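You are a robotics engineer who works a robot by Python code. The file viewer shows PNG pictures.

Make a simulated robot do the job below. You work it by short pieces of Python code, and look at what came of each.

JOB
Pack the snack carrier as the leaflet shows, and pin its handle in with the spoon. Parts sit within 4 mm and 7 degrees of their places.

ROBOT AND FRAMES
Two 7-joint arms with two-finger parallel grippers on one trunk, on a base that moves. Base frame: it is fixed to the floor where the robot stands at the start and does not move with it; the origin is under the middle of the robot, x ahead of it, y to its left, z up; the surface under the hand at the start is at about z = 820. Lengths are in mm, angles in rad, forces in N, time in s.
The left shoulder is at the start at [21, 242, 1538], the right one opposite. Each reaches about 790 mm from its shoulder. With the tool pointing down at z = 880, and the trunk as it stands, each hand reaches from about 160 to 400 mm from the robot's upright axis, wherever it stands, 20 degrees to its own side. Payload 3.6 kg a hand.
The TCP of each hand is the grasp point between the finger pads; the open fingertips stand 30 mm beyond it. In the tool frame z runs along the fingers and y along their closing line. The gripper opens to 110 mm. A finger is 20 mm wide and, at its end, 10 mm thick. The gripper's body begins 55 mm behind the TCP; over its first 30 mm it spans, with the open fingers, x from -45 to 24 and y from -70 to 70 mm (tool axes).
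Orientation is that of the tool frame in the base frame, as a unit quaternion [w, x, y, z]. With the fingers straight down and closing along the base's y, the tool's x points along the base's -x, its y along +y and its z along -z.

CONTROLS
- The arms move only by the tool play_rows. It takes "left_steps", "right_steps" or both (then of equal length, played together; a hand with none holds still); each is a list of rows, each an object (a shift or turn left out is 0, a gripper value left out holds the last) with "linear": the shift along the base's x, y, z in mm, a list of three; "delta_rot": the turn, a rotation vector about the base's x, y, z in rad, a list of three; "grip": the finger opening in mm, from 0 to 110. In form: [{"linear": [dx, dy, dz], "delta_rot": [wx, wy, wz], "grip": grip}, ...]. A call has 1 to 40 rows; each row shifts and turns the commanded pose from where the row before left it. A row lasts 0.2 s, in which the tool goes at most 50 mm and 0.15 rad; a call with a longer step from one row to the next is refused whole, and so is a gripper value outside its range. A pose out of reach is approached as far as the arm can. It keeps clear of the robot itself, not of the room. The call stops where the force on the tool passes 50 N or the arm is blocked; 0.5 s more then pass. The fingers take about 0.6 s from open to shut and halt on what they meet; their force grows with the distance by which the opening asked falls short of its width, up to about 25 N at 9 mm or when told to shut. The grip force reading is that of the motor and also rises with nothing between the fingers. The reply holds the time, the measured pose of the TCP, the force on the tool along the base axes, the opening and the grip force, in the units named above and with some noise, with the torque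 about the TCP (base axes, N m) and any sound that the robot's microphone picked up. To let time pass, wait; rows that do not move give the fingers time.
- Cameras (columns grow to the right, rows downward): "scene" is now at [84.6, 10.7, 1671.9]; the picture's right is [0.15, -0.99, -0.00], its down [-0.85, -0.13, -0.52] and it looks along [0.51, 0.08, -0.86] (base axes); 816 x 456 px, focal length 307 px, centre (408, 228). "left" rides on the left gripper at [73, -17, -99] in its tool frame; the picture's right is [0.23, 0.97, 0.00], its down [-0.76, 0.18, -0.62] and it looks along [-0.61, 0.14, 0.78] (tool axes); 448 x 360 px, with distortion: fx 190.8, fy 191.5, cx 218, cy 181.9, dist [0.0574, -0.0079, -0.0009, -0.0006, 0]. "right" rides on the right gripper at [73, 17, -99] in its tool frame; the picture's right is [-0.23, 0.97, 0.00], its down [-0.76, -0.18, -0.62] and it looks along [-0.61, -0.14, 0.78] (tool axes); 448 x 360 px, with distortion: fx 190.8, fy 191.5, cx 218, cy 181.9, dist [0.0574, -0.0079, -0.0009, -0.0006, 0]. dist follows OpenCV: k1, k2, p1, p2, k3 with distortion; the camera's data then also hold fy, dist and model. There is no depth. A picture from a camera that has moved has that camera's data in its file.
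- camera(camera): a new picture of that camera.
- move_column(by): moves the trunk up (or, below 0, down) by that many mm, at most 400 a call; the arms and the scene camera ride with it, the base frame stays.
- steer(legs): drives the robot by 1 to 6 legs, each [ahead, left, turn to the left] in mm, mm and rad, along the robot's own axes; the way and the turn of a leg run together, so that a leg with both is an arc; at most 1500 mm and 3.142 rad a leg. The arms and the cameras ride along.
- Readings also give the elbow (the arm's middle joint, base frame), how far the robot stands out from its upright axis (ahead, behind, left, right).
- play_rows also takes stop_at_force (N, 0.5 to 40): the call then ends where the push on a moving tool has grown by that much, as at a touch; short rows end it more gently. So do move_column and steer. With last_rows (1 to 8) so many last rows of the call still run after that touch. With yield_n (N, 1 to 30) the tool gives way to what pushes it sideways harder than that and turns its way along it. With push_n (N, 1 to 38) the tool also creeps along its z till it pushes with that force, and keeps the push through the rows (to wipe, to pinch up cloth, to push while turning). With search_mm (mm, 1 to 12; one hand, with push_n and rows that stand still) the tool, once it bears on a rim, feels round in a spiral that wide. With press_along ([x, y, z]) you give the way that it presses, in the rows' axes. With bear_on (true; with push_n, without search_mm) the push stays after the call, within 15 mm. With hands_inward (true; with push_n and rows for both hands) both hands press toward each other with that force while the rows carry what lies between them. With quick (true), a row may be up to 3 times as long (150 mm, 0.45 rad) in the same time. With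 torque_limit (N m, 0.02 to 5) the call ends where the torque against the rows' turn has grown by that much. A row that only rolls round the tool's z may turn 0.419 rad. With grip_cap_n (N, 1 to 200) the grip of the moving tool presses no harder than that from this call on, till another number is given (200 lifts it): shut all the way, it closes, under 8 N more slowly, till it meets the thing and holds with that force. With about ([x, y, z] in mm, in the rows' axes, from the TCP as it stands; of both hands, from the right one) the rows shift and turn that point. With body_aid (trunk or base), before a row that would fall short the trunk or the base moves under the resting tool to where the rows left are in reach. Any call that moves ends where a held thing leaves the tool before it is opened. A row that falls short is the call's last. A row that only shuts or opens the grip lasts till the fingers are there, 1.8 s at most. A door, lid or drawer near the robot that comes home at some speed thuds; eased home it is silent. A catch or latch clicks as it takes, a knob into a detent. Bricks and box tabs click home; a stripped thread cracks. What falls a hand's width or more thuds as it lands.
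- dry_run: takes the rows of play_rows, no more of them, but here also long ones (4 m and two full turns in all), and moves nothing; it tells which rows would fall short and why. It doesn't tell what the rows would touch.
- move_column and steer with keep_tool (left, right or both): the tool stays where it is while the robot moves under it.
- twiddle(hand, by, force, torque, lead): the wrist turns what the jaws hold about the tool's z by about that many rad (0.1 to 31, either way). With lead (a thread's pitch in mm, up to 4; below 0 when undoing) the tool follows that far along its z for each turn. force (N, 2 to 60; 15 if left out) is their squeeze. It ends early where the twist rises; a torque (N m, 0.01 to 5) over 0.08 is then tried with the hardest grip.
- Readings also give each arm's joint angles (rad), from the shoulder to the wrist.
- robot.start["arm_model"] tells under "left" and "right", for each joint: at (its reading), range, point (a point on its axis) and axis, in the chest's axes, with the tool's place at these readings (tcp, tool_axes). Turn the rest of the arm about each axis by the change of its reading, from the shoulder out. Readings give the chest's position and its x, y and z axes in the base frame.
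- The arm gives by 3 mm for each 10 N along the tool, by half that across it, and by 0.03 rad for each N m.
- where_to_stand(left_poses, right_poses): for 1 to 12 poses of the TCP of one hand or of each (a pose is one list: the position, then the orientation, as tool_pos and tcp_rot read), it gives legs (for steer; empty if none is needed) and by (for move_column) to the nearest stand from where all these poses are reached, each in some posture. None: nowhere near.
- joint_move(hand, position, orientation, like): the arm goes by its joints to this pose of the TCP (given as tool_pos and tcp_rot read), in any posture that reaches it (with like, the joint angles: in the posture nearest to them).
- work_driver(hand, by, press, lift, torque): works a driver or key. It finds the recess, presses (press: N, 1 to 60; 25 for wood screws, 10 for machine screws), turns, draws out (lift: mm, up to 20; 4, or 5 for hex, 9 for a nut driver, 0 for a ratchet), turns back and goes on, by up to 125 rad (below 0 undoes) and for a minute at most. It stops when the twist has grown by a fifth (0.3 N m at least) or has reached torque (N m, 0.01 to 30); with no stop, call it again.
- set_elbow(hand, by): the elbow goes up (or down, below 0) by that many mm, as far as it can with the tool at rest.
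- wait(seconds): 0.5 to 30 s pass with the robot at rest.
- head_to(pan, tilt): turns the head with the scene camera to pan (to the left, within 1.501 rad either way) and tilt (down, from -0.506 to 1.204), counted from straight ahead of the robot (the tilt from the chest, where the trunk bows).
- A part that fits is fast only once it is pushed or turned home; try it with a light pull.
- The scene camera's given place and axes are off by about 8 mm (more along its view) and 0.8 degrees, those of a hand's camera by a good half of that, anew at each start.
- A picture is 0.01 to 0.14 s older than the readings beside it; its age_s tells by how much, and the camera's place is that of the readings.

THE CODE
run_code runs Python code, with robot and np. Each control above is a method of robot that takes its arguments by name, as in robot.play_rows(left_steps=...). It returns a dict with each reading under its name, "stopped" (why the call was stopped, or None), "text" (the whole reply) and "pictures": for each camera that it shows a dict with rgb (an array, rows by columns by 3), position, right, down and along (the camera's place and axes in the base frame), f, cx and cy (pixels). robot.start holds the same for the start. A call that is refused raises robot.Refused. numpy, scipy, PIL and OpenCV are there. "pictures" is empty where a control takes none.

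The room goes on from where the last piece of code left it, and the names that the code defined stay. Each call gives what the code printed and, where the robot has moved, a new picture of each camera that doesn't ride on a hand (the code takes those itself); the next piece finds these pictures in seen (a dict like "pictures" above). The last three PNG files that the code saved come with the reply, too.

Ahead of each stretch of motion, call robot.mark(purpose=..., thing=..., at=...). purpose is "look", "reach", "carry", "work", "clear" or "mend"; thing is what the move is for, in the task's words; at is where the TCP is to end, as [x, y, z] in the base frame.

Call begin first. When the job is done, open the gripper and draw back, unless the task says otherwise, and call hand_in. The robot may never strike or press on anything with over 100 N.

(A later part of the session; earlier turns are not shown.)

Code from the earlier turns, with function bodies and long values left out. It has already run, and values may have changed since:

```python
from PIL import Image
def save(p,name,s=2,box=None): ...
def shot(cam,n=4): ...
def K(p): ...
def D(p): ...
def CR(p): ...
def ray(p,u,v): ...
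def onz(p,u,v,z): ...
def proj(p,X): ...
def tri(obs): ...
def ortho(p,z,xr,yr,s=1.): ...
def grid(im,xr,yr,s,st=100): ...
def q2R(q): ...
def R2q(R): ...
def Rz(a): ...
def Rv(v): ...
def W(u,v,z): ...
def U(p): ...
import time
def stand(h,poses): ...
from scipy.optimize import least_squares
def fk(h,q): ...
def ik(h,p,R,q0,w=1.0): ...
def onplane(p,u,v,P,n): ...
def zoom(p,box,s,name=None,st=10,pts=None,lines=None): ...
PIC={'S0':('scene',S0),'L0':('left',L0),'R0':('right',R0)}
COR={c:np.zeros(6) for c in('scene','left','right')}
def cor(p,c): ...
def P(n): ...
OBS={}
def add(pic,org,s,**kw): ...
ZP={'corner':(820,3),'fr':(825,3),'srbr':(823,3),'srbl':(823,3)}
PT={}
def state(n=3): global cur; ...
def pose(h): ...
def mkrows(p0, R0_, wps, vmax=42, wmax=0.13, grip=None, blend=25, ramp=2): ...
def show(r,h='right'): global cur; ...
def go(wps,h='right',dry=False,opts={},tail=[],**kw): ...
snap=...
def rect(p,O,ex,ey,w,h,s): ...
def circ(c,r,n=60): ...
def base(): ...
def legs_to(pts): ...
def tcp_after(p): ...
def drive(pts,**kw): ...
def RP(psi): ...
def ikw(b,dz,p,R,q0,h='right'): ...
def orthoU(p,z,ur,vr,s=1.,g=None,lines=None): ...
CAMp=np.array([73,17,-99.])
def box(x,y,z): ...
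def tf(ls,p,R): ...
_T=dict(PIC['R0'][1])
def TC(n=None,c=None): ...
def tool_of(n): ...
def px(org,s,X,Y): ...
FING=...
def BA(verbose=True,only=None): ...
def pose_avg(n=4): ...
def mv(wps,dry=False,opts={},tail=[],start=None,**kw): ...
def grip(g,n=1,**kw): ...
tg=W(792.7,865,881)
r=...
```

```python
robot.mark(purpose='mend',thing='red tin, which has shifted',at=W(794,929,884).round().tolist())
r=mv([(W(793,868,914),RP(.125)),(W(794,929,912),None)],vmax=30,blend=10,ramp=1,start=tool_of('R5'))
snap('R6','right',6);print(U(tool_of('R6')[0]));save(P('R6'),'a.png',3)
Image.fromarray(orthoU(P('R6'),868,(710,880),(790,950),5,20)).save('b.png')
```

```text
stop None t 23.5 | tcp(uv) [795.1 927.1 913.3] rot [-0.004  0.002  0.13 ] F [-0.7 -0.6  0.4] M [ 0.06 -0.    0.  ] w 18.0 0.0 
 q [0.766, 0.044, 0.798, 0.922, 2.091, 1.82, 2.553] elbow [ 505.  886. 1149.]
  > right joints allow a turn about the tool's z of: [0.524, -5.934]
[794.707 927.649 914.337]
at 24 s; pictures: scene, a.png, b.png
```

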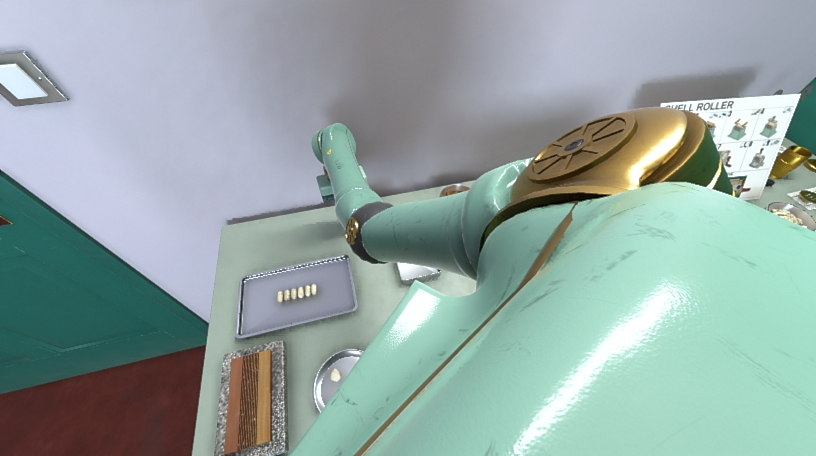

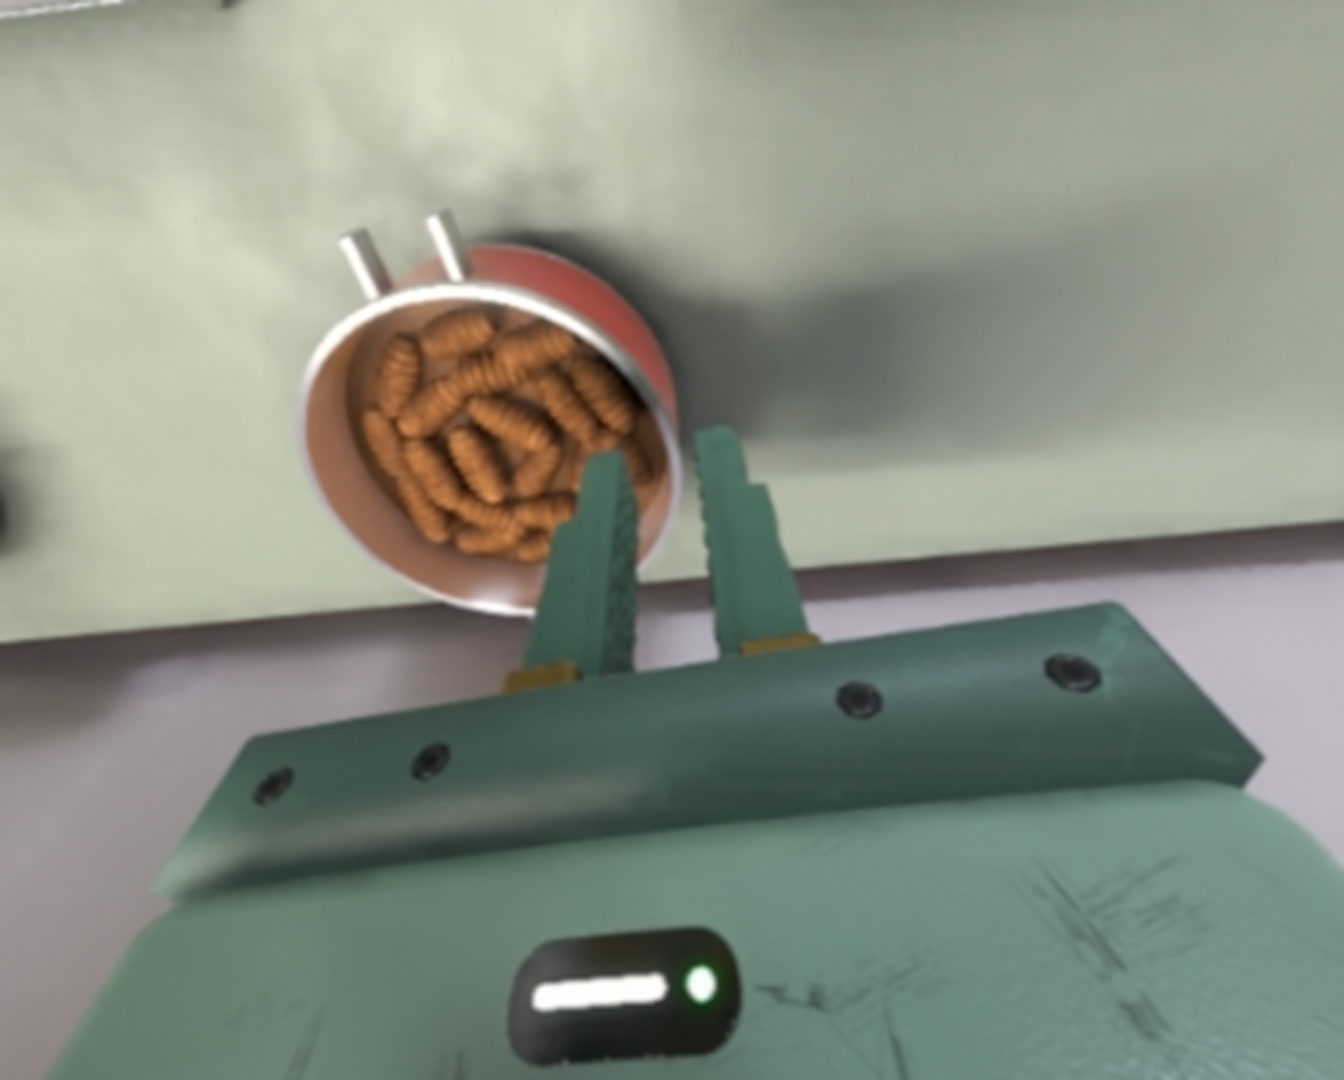

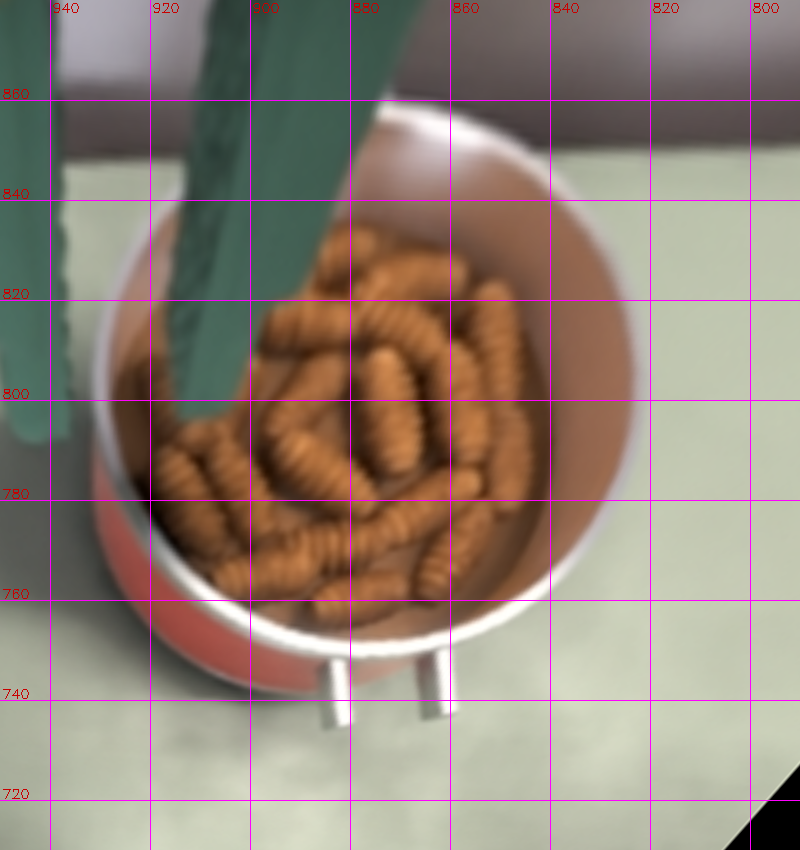

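```python
tg=W(798.3,928.7,880)
robot.mark(purpose='reach',thing='red tin',at=tg.round().tolist())
r=mv([(W(798.3,928.7,902),RP(.11)),(tg,None)],grip=13,vmax=4,ramp=0,blend=3,opts=dict(stop_at_force=2.5),start=tool_of('R6'))
snap('R7','right');print(U(tool_of('R7')[0]));save(P('R7'),'a.png',3)
```

```text
stop stopped in row 8 (right hand): the force on the tool changed by as much as was asked; the commanded pose now lies on the row's line, as far along as the tool got t 25.7 | tcp(uv) [798.8 928.4 887.8] rot [0.005 0.006 0.111] F [-0.   0.9 -0.4] M [0.02 0.01 0.  ] w 12.8 0.0 
 q [0.801, 0.086, 0.843, 0.744, 2.14, 1.653, 2.669] elbow [ 518.  880. 1157.]
  > right joints allow a turn about the tool's z of: [0.349, -5.934]
  > stopped in row 8 (right hand): the force on the tool changed by as much as was asked; the commanded pose now lies on the row's line, as far along as the tool got
[797.8   928.954 887.091]
at 26 s; pictures: scene, a.png
```

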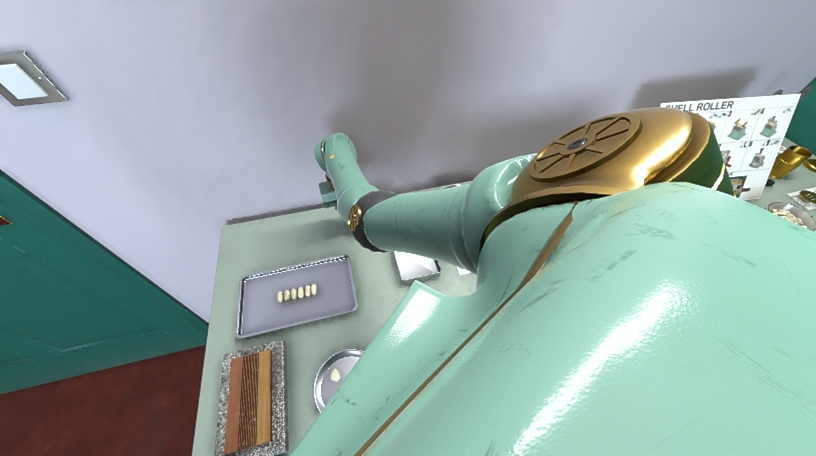

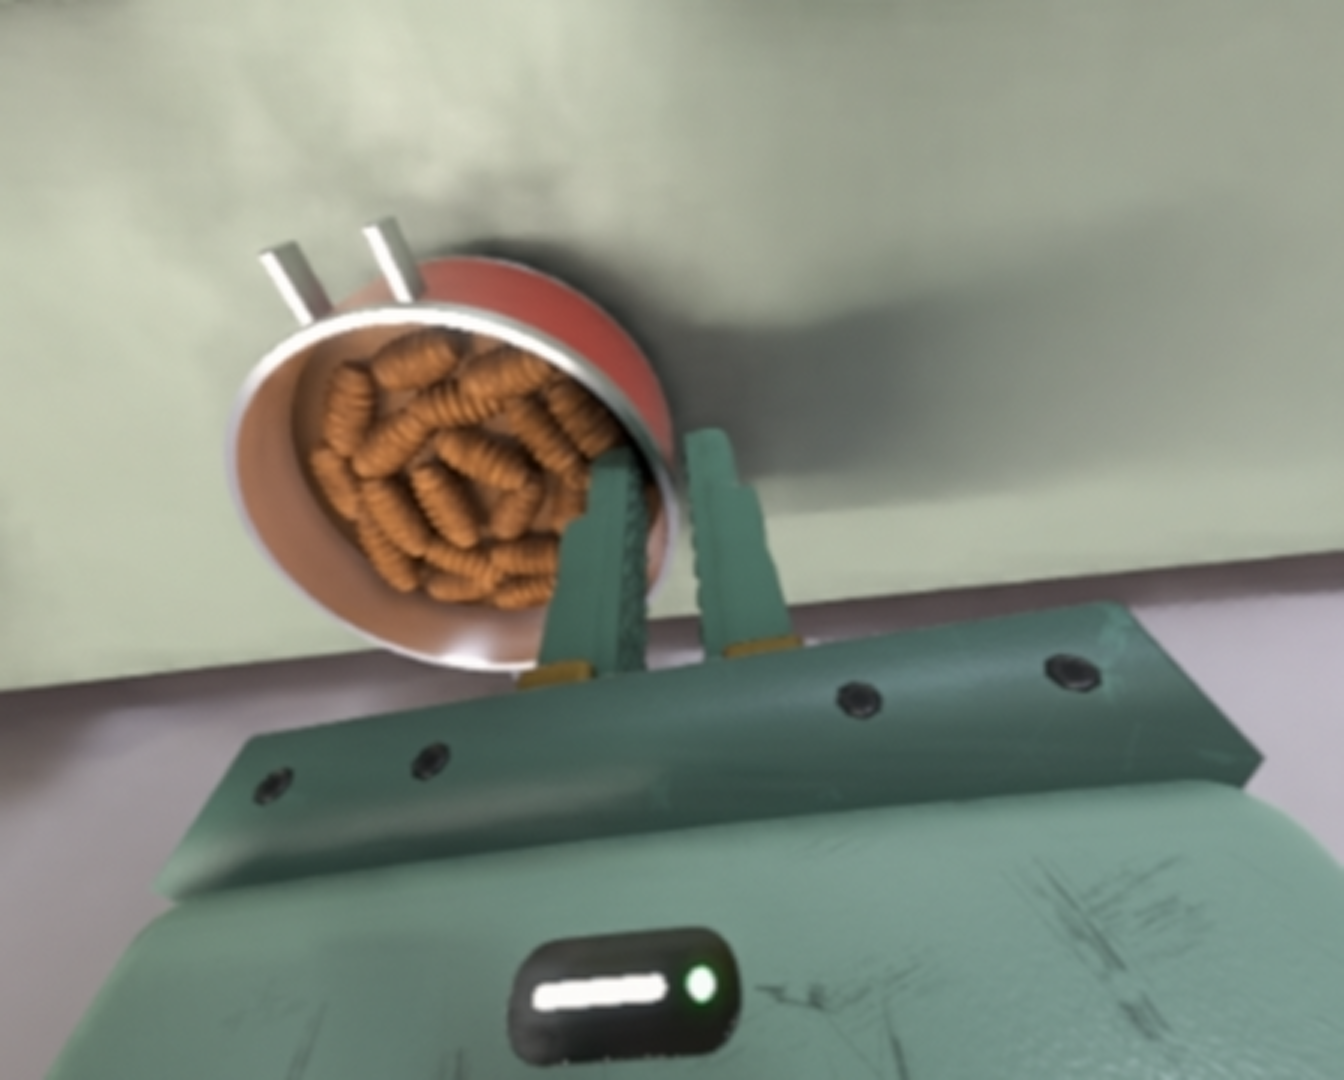

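```python
r=robot.play_rows(right_steps=[dict(linear=[0,0,-.8],grip=0),dict(grip=0),{},{}]);show(r)
snap('R8','right')
robot.mark(purpose='carry',thing='red tin',at=W(765,-433,890).round().tolist())
p,R=pose('right')
r=mv([(p+W(-4,0,35),R)],vmax=15,ramp=1)
snap('R9','right');print(U(tool_of('R9')[0]))
Image.fromarray(np.hstack([zoom(P(n),(60,55,270,235),4) for n in('R8','R9')])).save('a.png')
```

```text
stop None t 26.9 | tcp(uv) [798.8 927.9 887.9] rot [0.004 0.004 0.107] F [-1.1 -0.3  1.9] M [-0.09 -0.04 -0.04] w 4.2 24.9 
 q [0.801, 0.087, 0.845, 0.742, 2.138, 1.653, 2.672] elbow [ 520.  876. 1158.]
  > left_mean force: [0.25, 0.27, -0.02]
  > right_mean force: [-0.48, -0.66, 2.83]
  > right joints allow a turn about the tool's z of: [0.349, -5.934]
stop None t 28.1 | tcp(uv) [793.3 929.  922.9] rot [0.002 0.002 0.109] F [-0.   0.7 -2. ] M [ 0.11 -0.    0.04] w 4.2 25.7 
 q [0.77, 0.021, 0.81, 0.97, 2.054, 1.866, 2.532] elbow [ 501.  892. 1148.]
  > right joints allow a turn about the tool's z of: [0.524, -5.934]
[792.455 929.258 922.382]
at 28 s; pictures: scene, a.png
```

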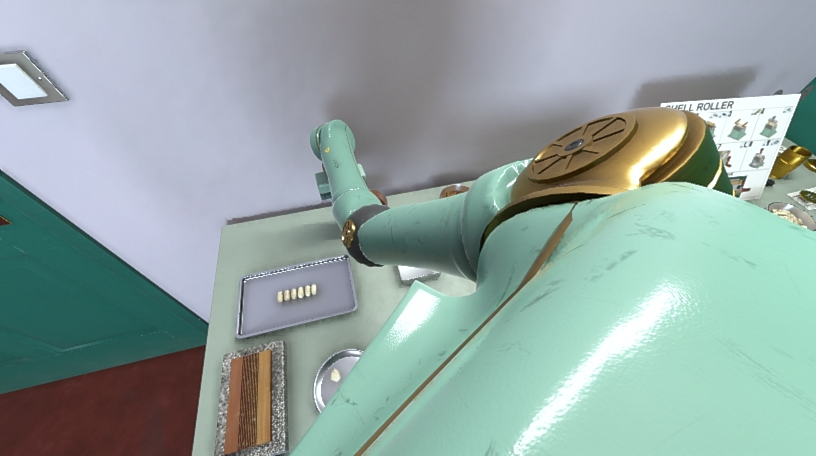

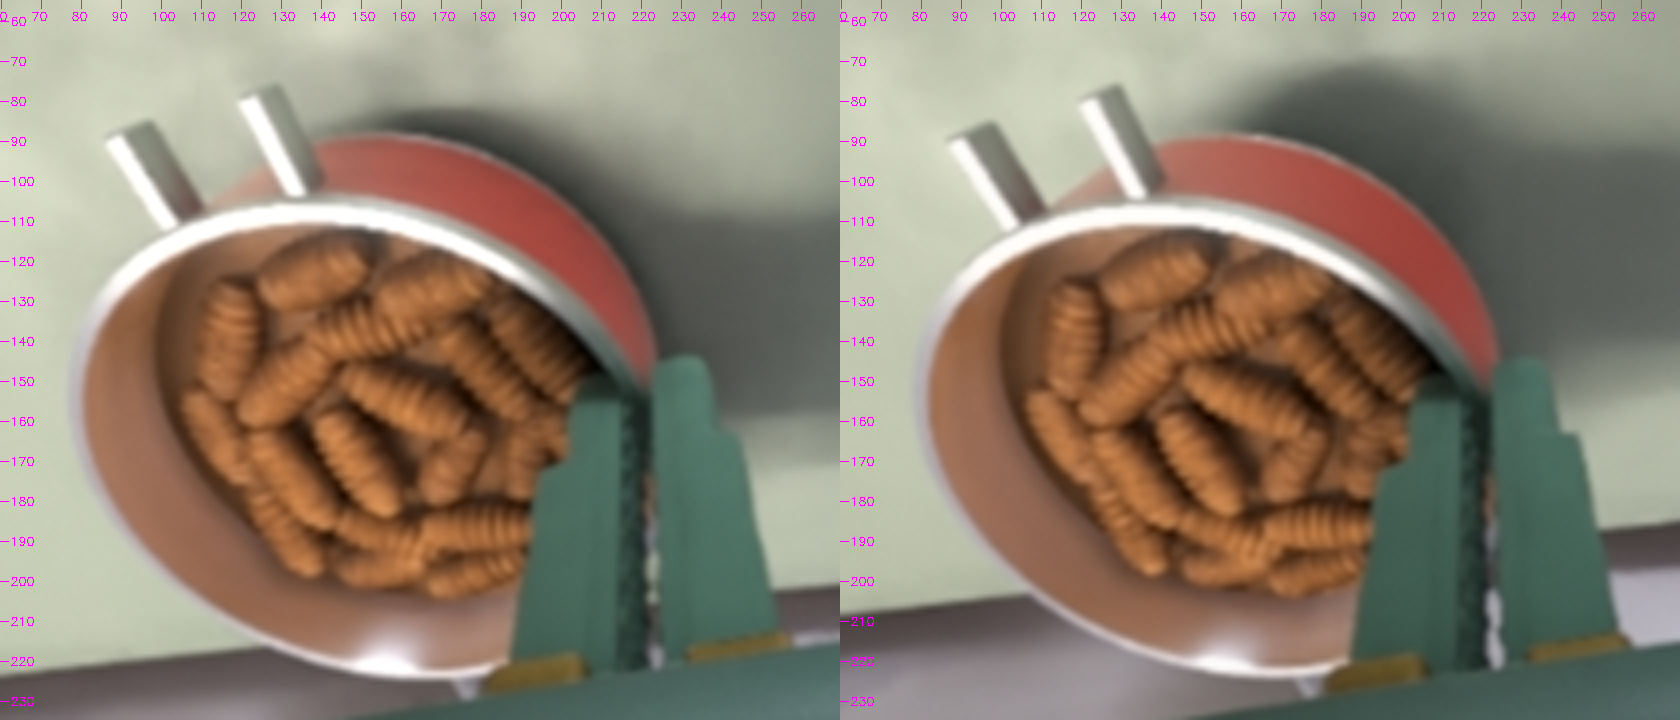

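```python
def legs_to(pts):
    b=base()[0];L=[]
    for p in pts:
        p=np.array(p,float);th=p[2]-b[2];d=Rz(-b[2])[:2,:2]@(p[:2]-b[:2])
        if abs(th)>1e-4:
            V=np.array([[np.sin(th),-(1-np.cos(th))],[1-np.cos(th),np.sin(th)]])/th;d=np.linalg.solve(V,d)
        L.append([float(d[0]),float(d[1]),float(th)]);b=p
    return L
r=mv([(W(715,835,1190),RP(1.70))],vmax=40,wmax=.14)
snap('R10','right');save(P('R10'),'a.png',2);print(r['stands out'])
```

```text
stop None t 31.9 | tcp(uv) [ 715.7  835.8 1189.7] rot [0.002 0.002 1.699] F [-0.3 -0.  -2.8] M [-0.03  0.13  0.  ] w 4.2 25.4 
 q [1.342, -0.304, 1.23, 1.902, 0.81, 2.423, -0.26] elbow [ 492. 1009. 1297.]
  > right joints allow a turn about the tool's z of: [3.491, -4.014]
[435.0, 297.0, 601.0, 530.0]
at 32 s; pictures: scene, a.png
```

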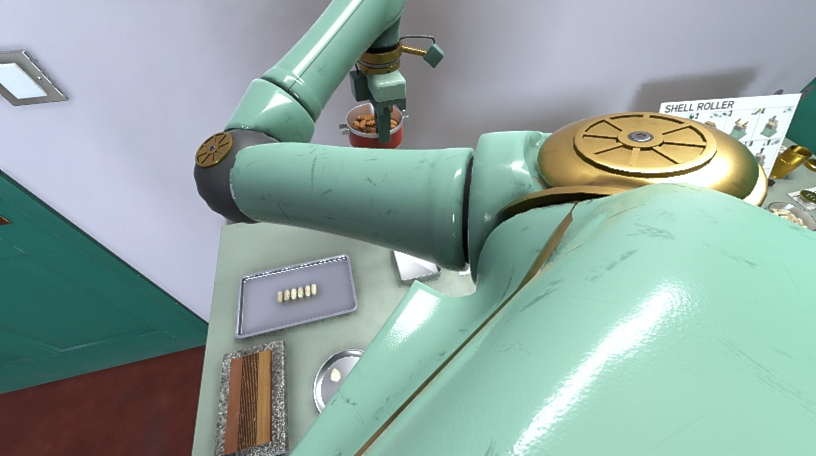

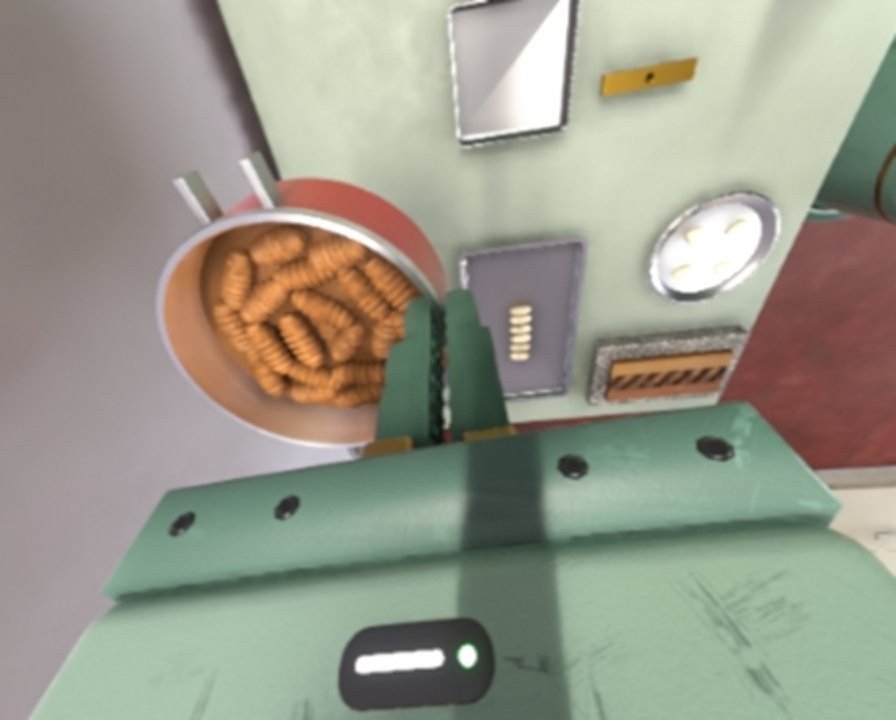

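```python
snap('S10','scene')
drive([(-5,390,.70),(125,-140,.60)])
time.sleep(.6)
snap('S11','scene',6);snap('R11','right',6);print(U(tool_of('R11')[0]))
save(P('S11'),'a.png',2);save(P('R11'),'b.png',3)
```

```text
stop None t 39.5 | tcp(uv) [ 706.1 -315.7 1190.2] rot [ 0.007 -0.001  1.556] F [-0.3 -0.3 -2.7] M [0.03 0.13 0.  ] w 4.2 25.0 
 q [1.342, -0.302, 1.23, 1.901, 0.81, 2.423, -0.26] elbow [ 507. -109. 1297.]
base (array([ 135.858, -152.675,    0.606]), array([ 156.177, -154.245, 1368.3  ,    0.609])) [435.0, 304.0, 599.0, 532.0]
[ 705.727 -315.38  1190.156]
at 40 s; pictures: scene, a.png, b.png
```

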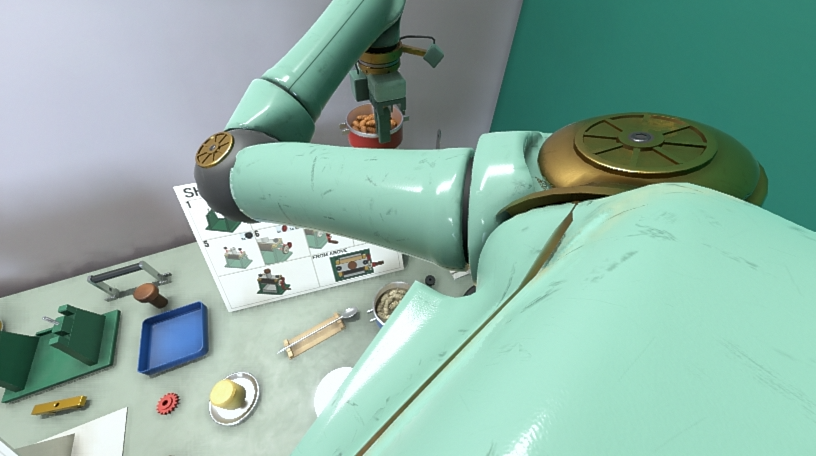

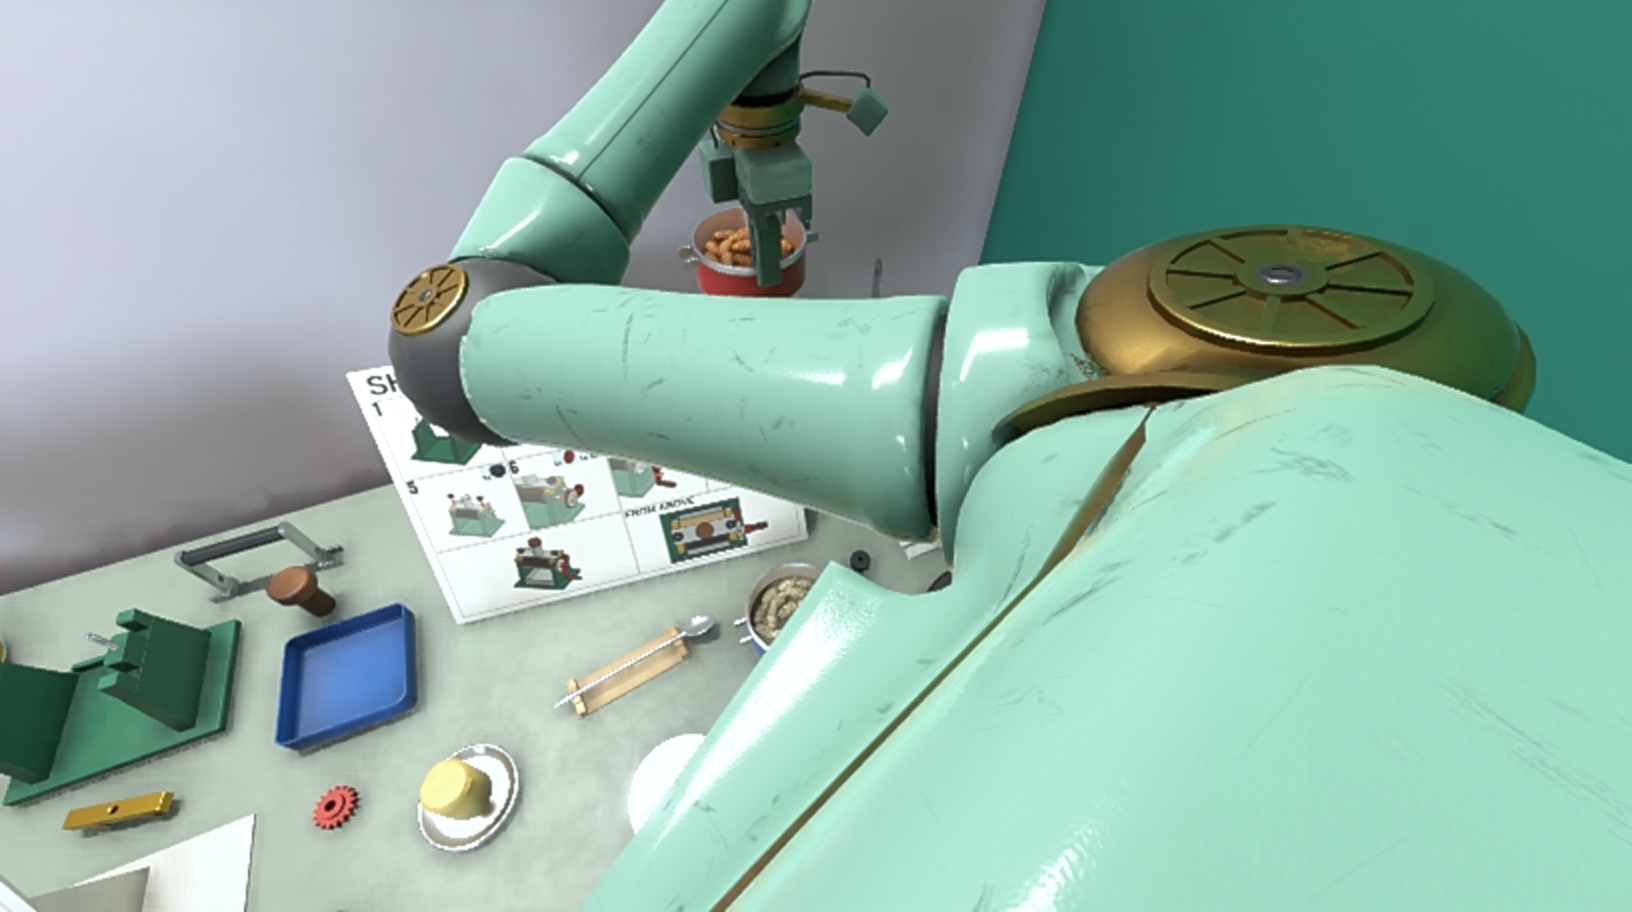

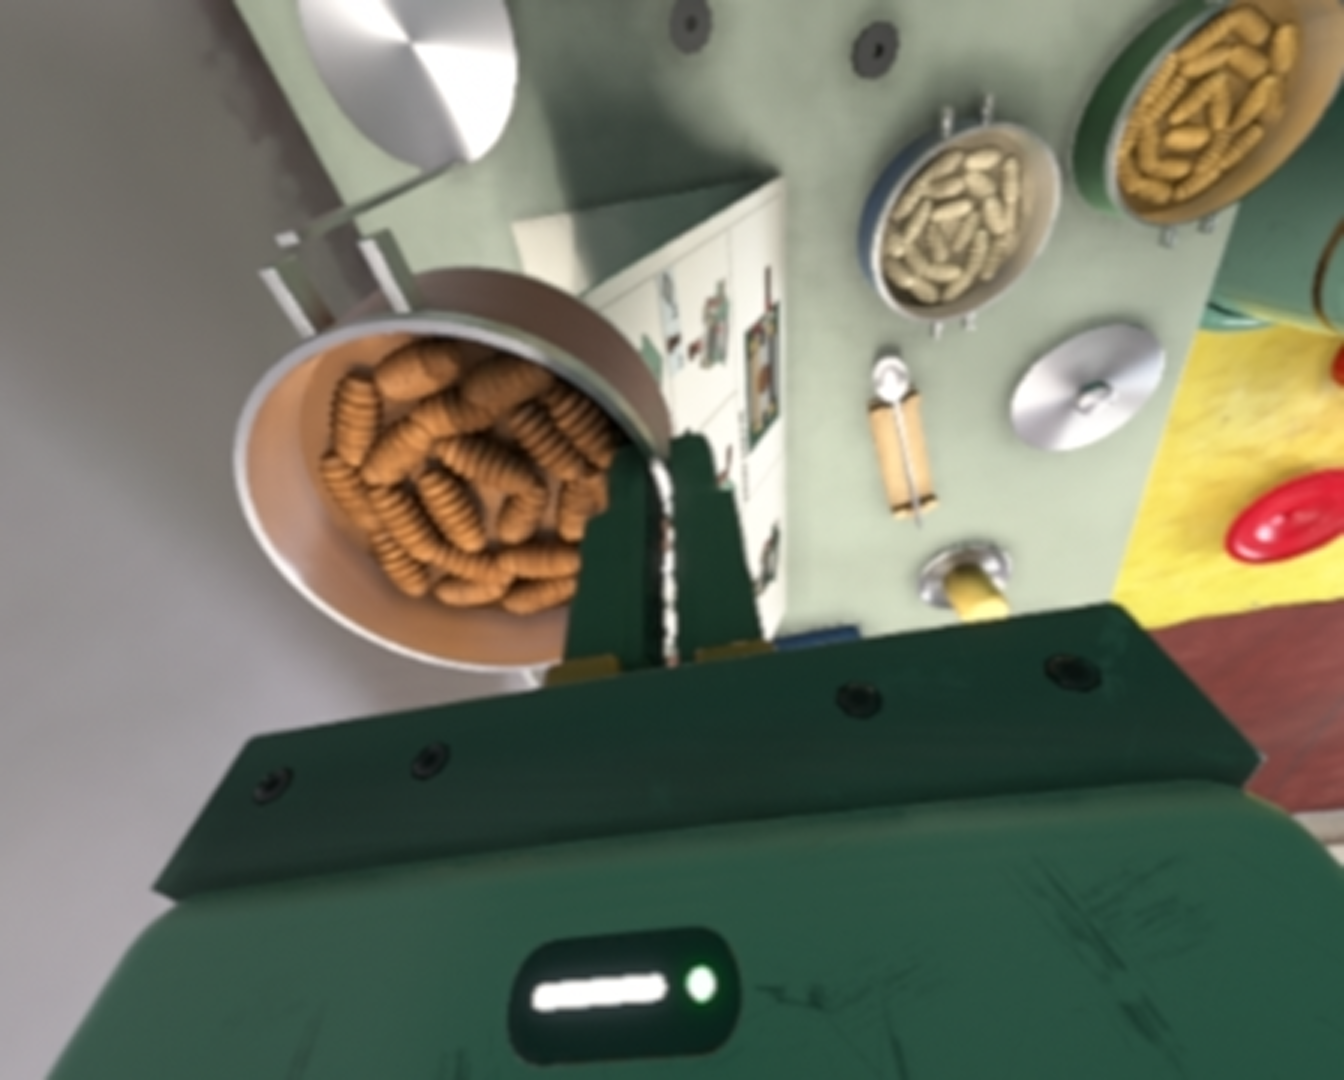

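```python
zoom(P('R11'),(75,0,185,115),12,'a.png');zoom(P('R11'),(215,0,448,185),6,'b.png')
Image.fromarray(np.hstack([zoom(P('S1'),(495,105,570,190),11),zoom(P('S11'),(385,95,460,180),11)])).save('c.png')
```

```text
at 40 s; pictures: a.png, b.png, c.png
```

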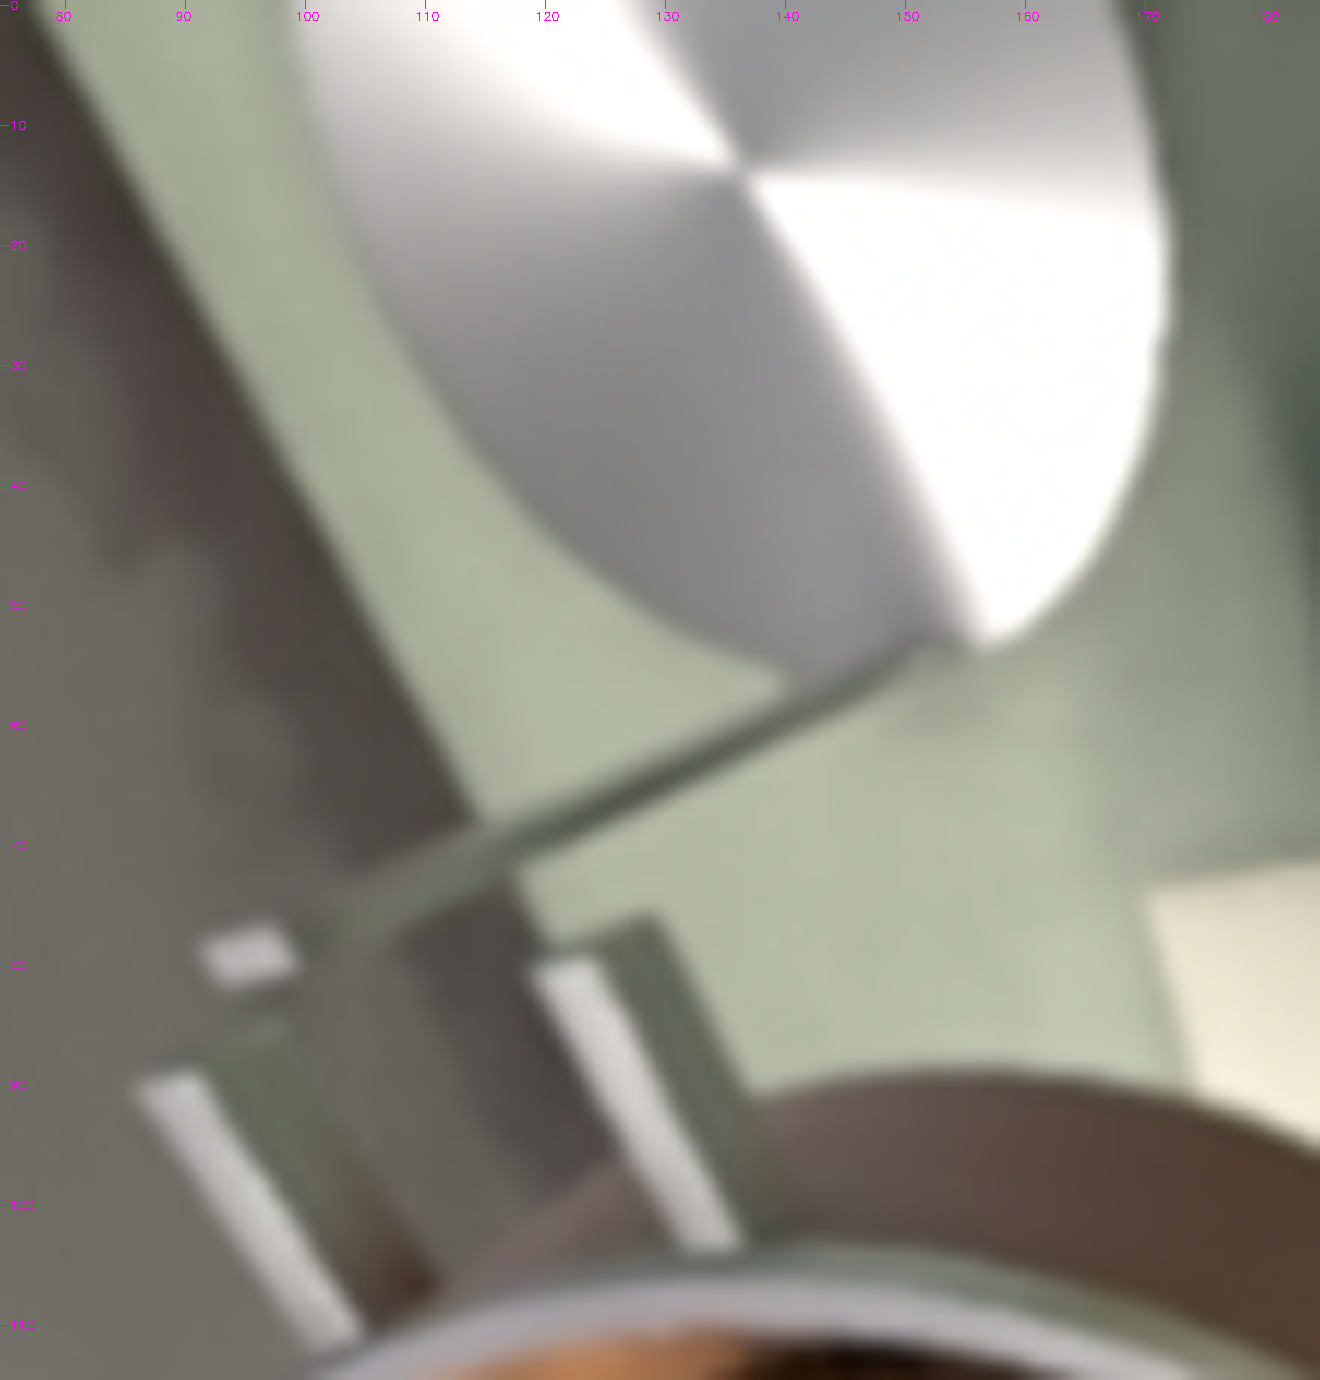

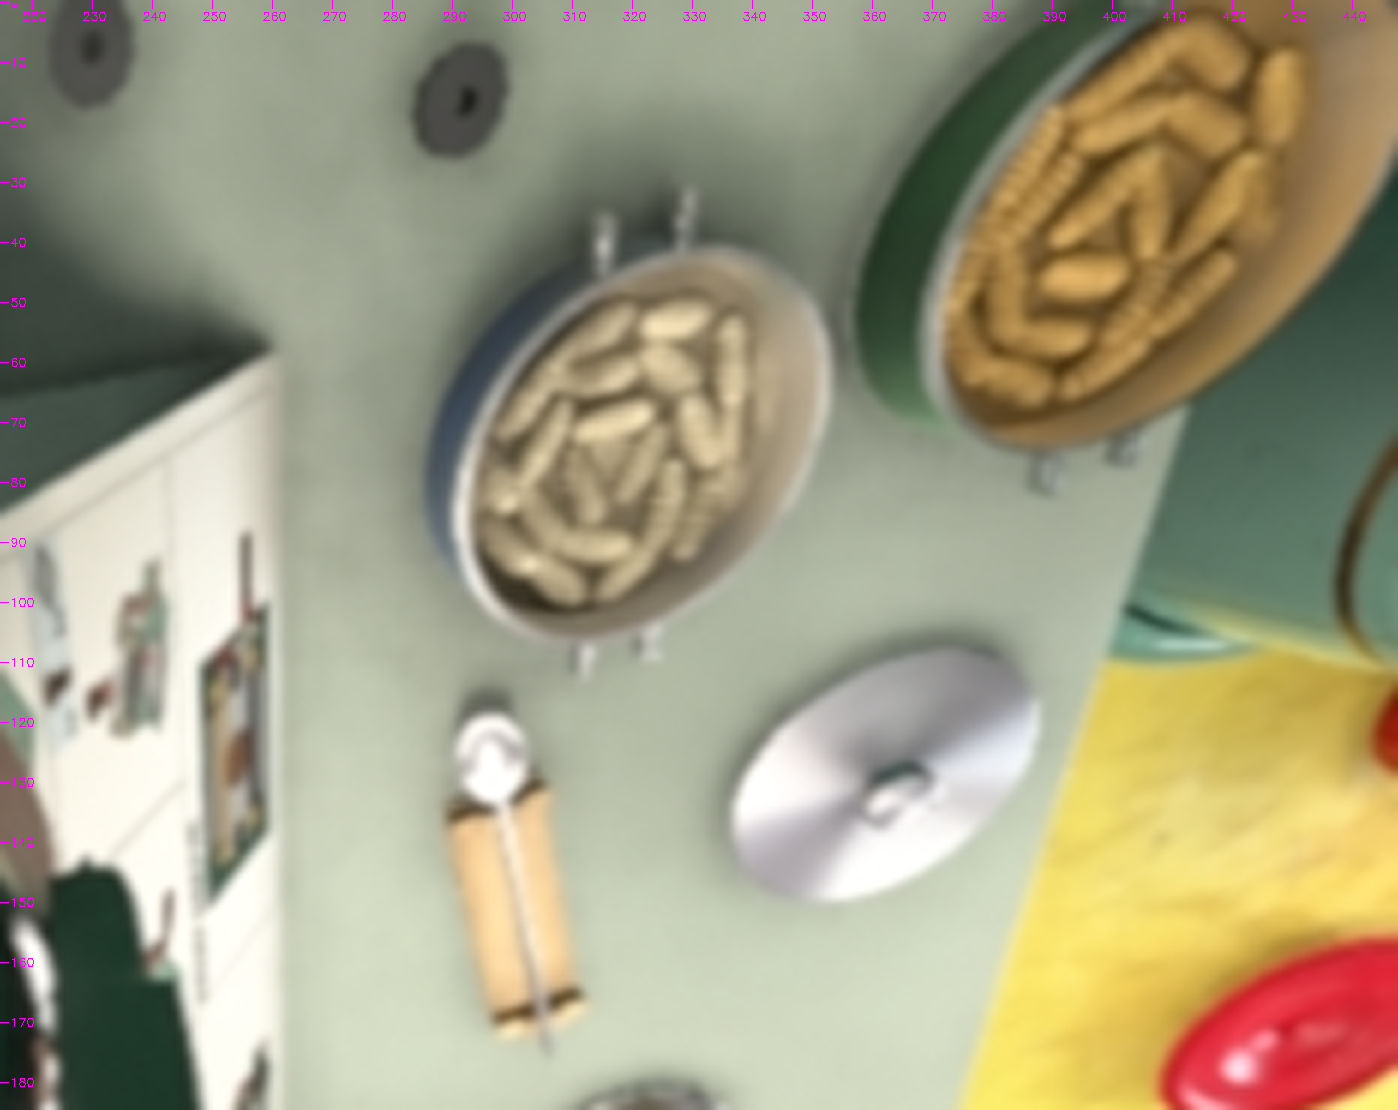

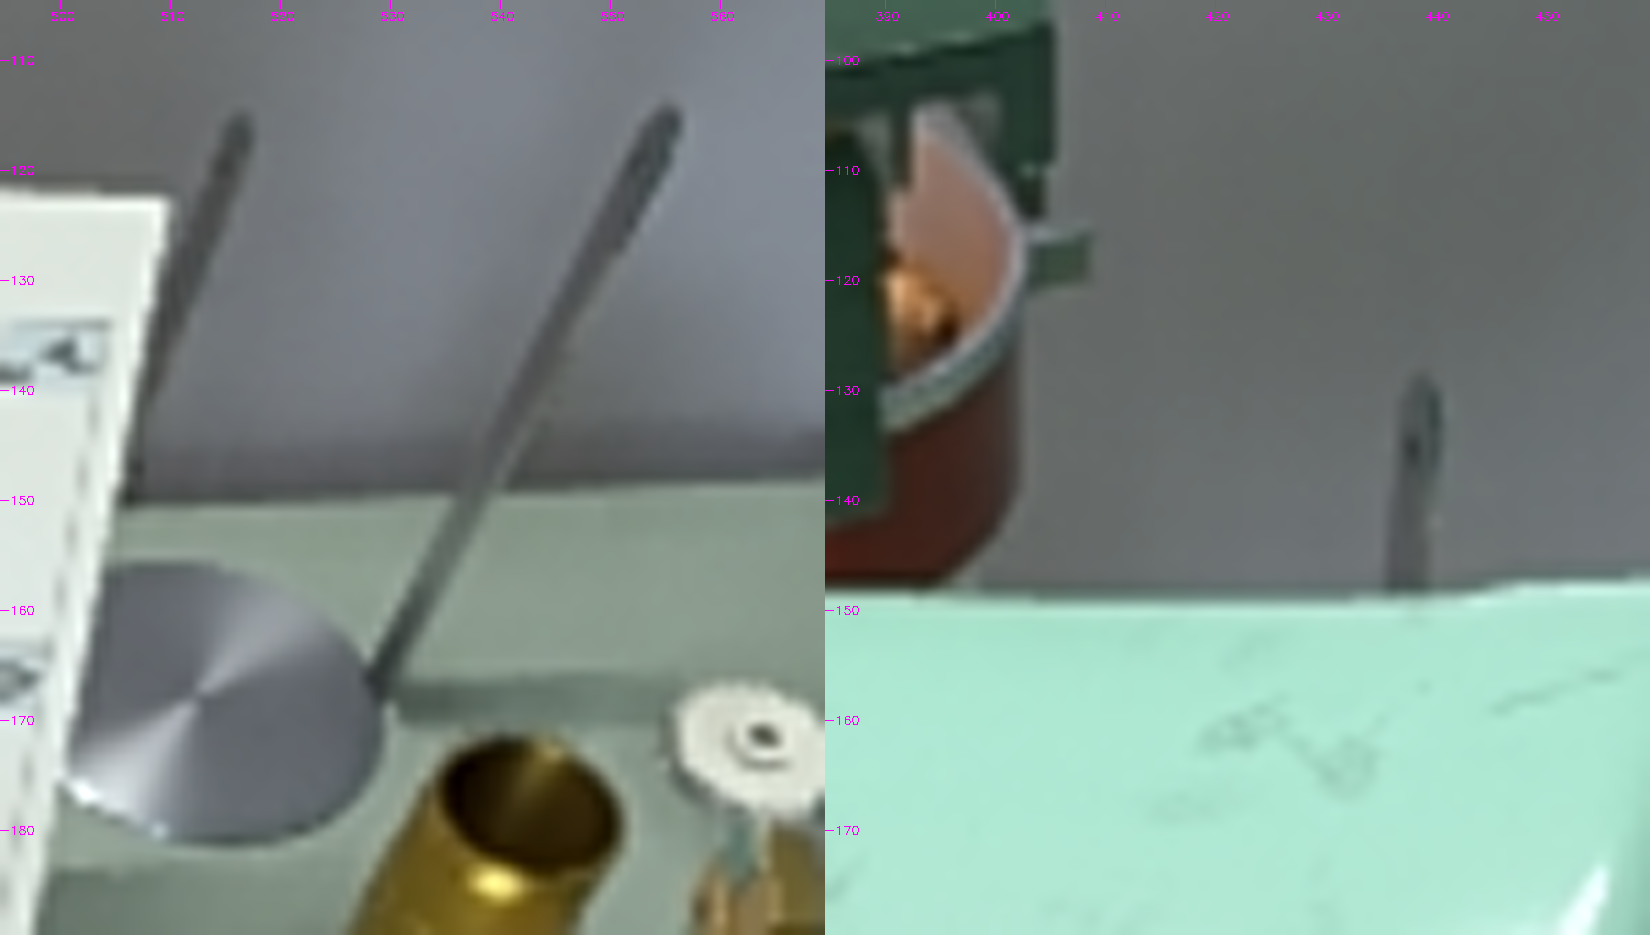

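```python
add('R11',(75,0),12,fr=(741,172),pL=(248,957),pLfoot=(945,660))
add('R11',(215,0),6,k2=(92,47),k1=(468,100),bRf=(604,222),bRn=(690,198),bLf=(583,668),bLn=(650,652),gLf=(1046,484),gLn=(1123,457),tip=(548,1052),srbr=(277,347),knob=(902,805))
add('S1',(495,105),11,pL=(242,113),pR=(672,105),fr=(199,700))
OBS['fr'].pop('S0')
add('S11',(385,95),11,pR=(1423-825,372))
add('S11',(0,0),2,k2=(861,558),tip=(555,707),gear=(333,806),srbl=(458,624),srbr=(808,539))
add('L0',(0,0),8,knob=(943,114));add('R2',(0,0),3,knob=(84,206));add('S2',(630,190),7,knob=(278,1028))
t=time.time();BA(only=['R11','S11']);print(time.time()-t)
print('foot',U(onz(P('R11'),*OBS['pLfoot']['R11'],823)),'wedge',U(onz(P('R11'),170.3,74,820)))
def tin_lines(z0=0,r=55.):
    L=[circ([0,0,0],r),circ([0,0,0],r-3),circ([0,0,-46],r-2)]
    for sx in(-1,1):
        for sy in(-1,1): L+=box([sx*54,sx*68],[sy*9,sy*12],[-2,-10])
    return L
# tin frame: x along the lugs, z up; in the tool frame z is flipped
FL=np.diag([1.,-1,-1])
def tin_in_tool(x): return np.array(x[:3]),Rv(x[3:6])@FL
zoom(TC('R11'),(60,55,270,235),7,'a.png',lines=tf(tin_lines(),*tin_in_tool([0,-53,19,0,0,0])));
```

```text
gLn [ 361.2 -221.3  857.4] {'R0': 0.4, 'S0': 0.9, 'S2': 1.3, 'R11': 1.0}
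gLf [ 384.  -219.   854.5] {'R0': 0.2, 'L0': 1.0, 'S0': 0.5, 'S2': 0.2, 'R11': 2.9}
bLn [ 501.5 -197.7  856.3] {'R0': 0.5, 'L0': 0.2, 'S0': 0.3, 'S2': 0.4, 'R2': 0.1, 'R11': 1.3}
bLf [ 523.9 -197.5  856.6] {'R0': 0.4, 'L0': 1.1, 'S0': 0.8, 'S2': 1.2, 'R2': 0.6, 'R11': 1.1}
bRn [ 503.5 -332.   862.3] {'R0': 1.0, 'L0': 0.3, 'S0': 0.8, 'S2': 0.4, 'R11': 1.1}
bRf [ 525.6 -332.4  860.7] {'R0': 0.6, 'L0': 0.7, 'S0': 0.7, 'R11': 1.0}
tip [518.7   2.6 832.1] {'R0': 0.1, 'L0': 0.9, 'S0': 1.4, 'R2': 0.7, 'R11': 0.0, 'S11': 0.7}
k1 [ 556.9 -367.6  832. ] {'R0': 0.6, 'L0': 0.1, 'S0': 0.2, 'S2': 0.3, 'R11': 0.2}
k2 [ 661.3 -407.4  829.2] {'S0': 0.8, 'R0': 0.6, 'L0': 0.1, 'S2': 0.6, 'R2': 0.4, 'R11': 0.6, 'S11': 36.0}
fr [ 827.5 -439.1  818.7] {'R0': 1.3, 'R11': 0.4, 'S1': 0.5}
srbr [ 614.3 -320.9  821.7] {'R0': 0.3, 'S0': 0.7, 'L0': 1.2, 'S2': 0.8, 'R2': 1.2, 'R11': 0.7, 'S11': 0.5}
gear [504.  213.5 830.1] {'S0': 0.7, 'L0': 0.6, 'S2': 0.4, 'R2': 0.4, 'S11': 0.0}
srbl [656.3  96.3 823.5] {'S0': 0.3, 'L0': 0.2, 'R2': 0.1, 'S11': 0.1}
pL [ 828.8 -379.2 1054.3] {'R11': 0.1, 'S1': 0.2}
knob [ 389.4 -102.   841.8] {'R11': 0.8, 'L0': 0.4, 'R2': 0.5, 'S2': 1.8}
pR [ 832.6 -501.5 1051.2] {'S1': 0.2, 'S11': 0.2}
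{'scene': array([-3.258, -0.619,  0.509, -0.008,  0.006, -0.013]), 'left': array([-1.823, -0.509,  2.811,  0.001, -0.008, -0.005]), 'right': array([-2.109, -1.349, -3.719,  0.002, -0.004,  0.003])} [-0.404 -0.134] [-0.8  0.3  0.8 -0.   0.6  0.6  0.  -0.1 -0.2  0.  -0.2 -0.1 -0.2 -0.8]
1.6106643676757812
foot [ 825.044 -378.279  823.   ] wedge [ 806.485 -338.987  820.   ]
at 40 s; pictures: a.png
```

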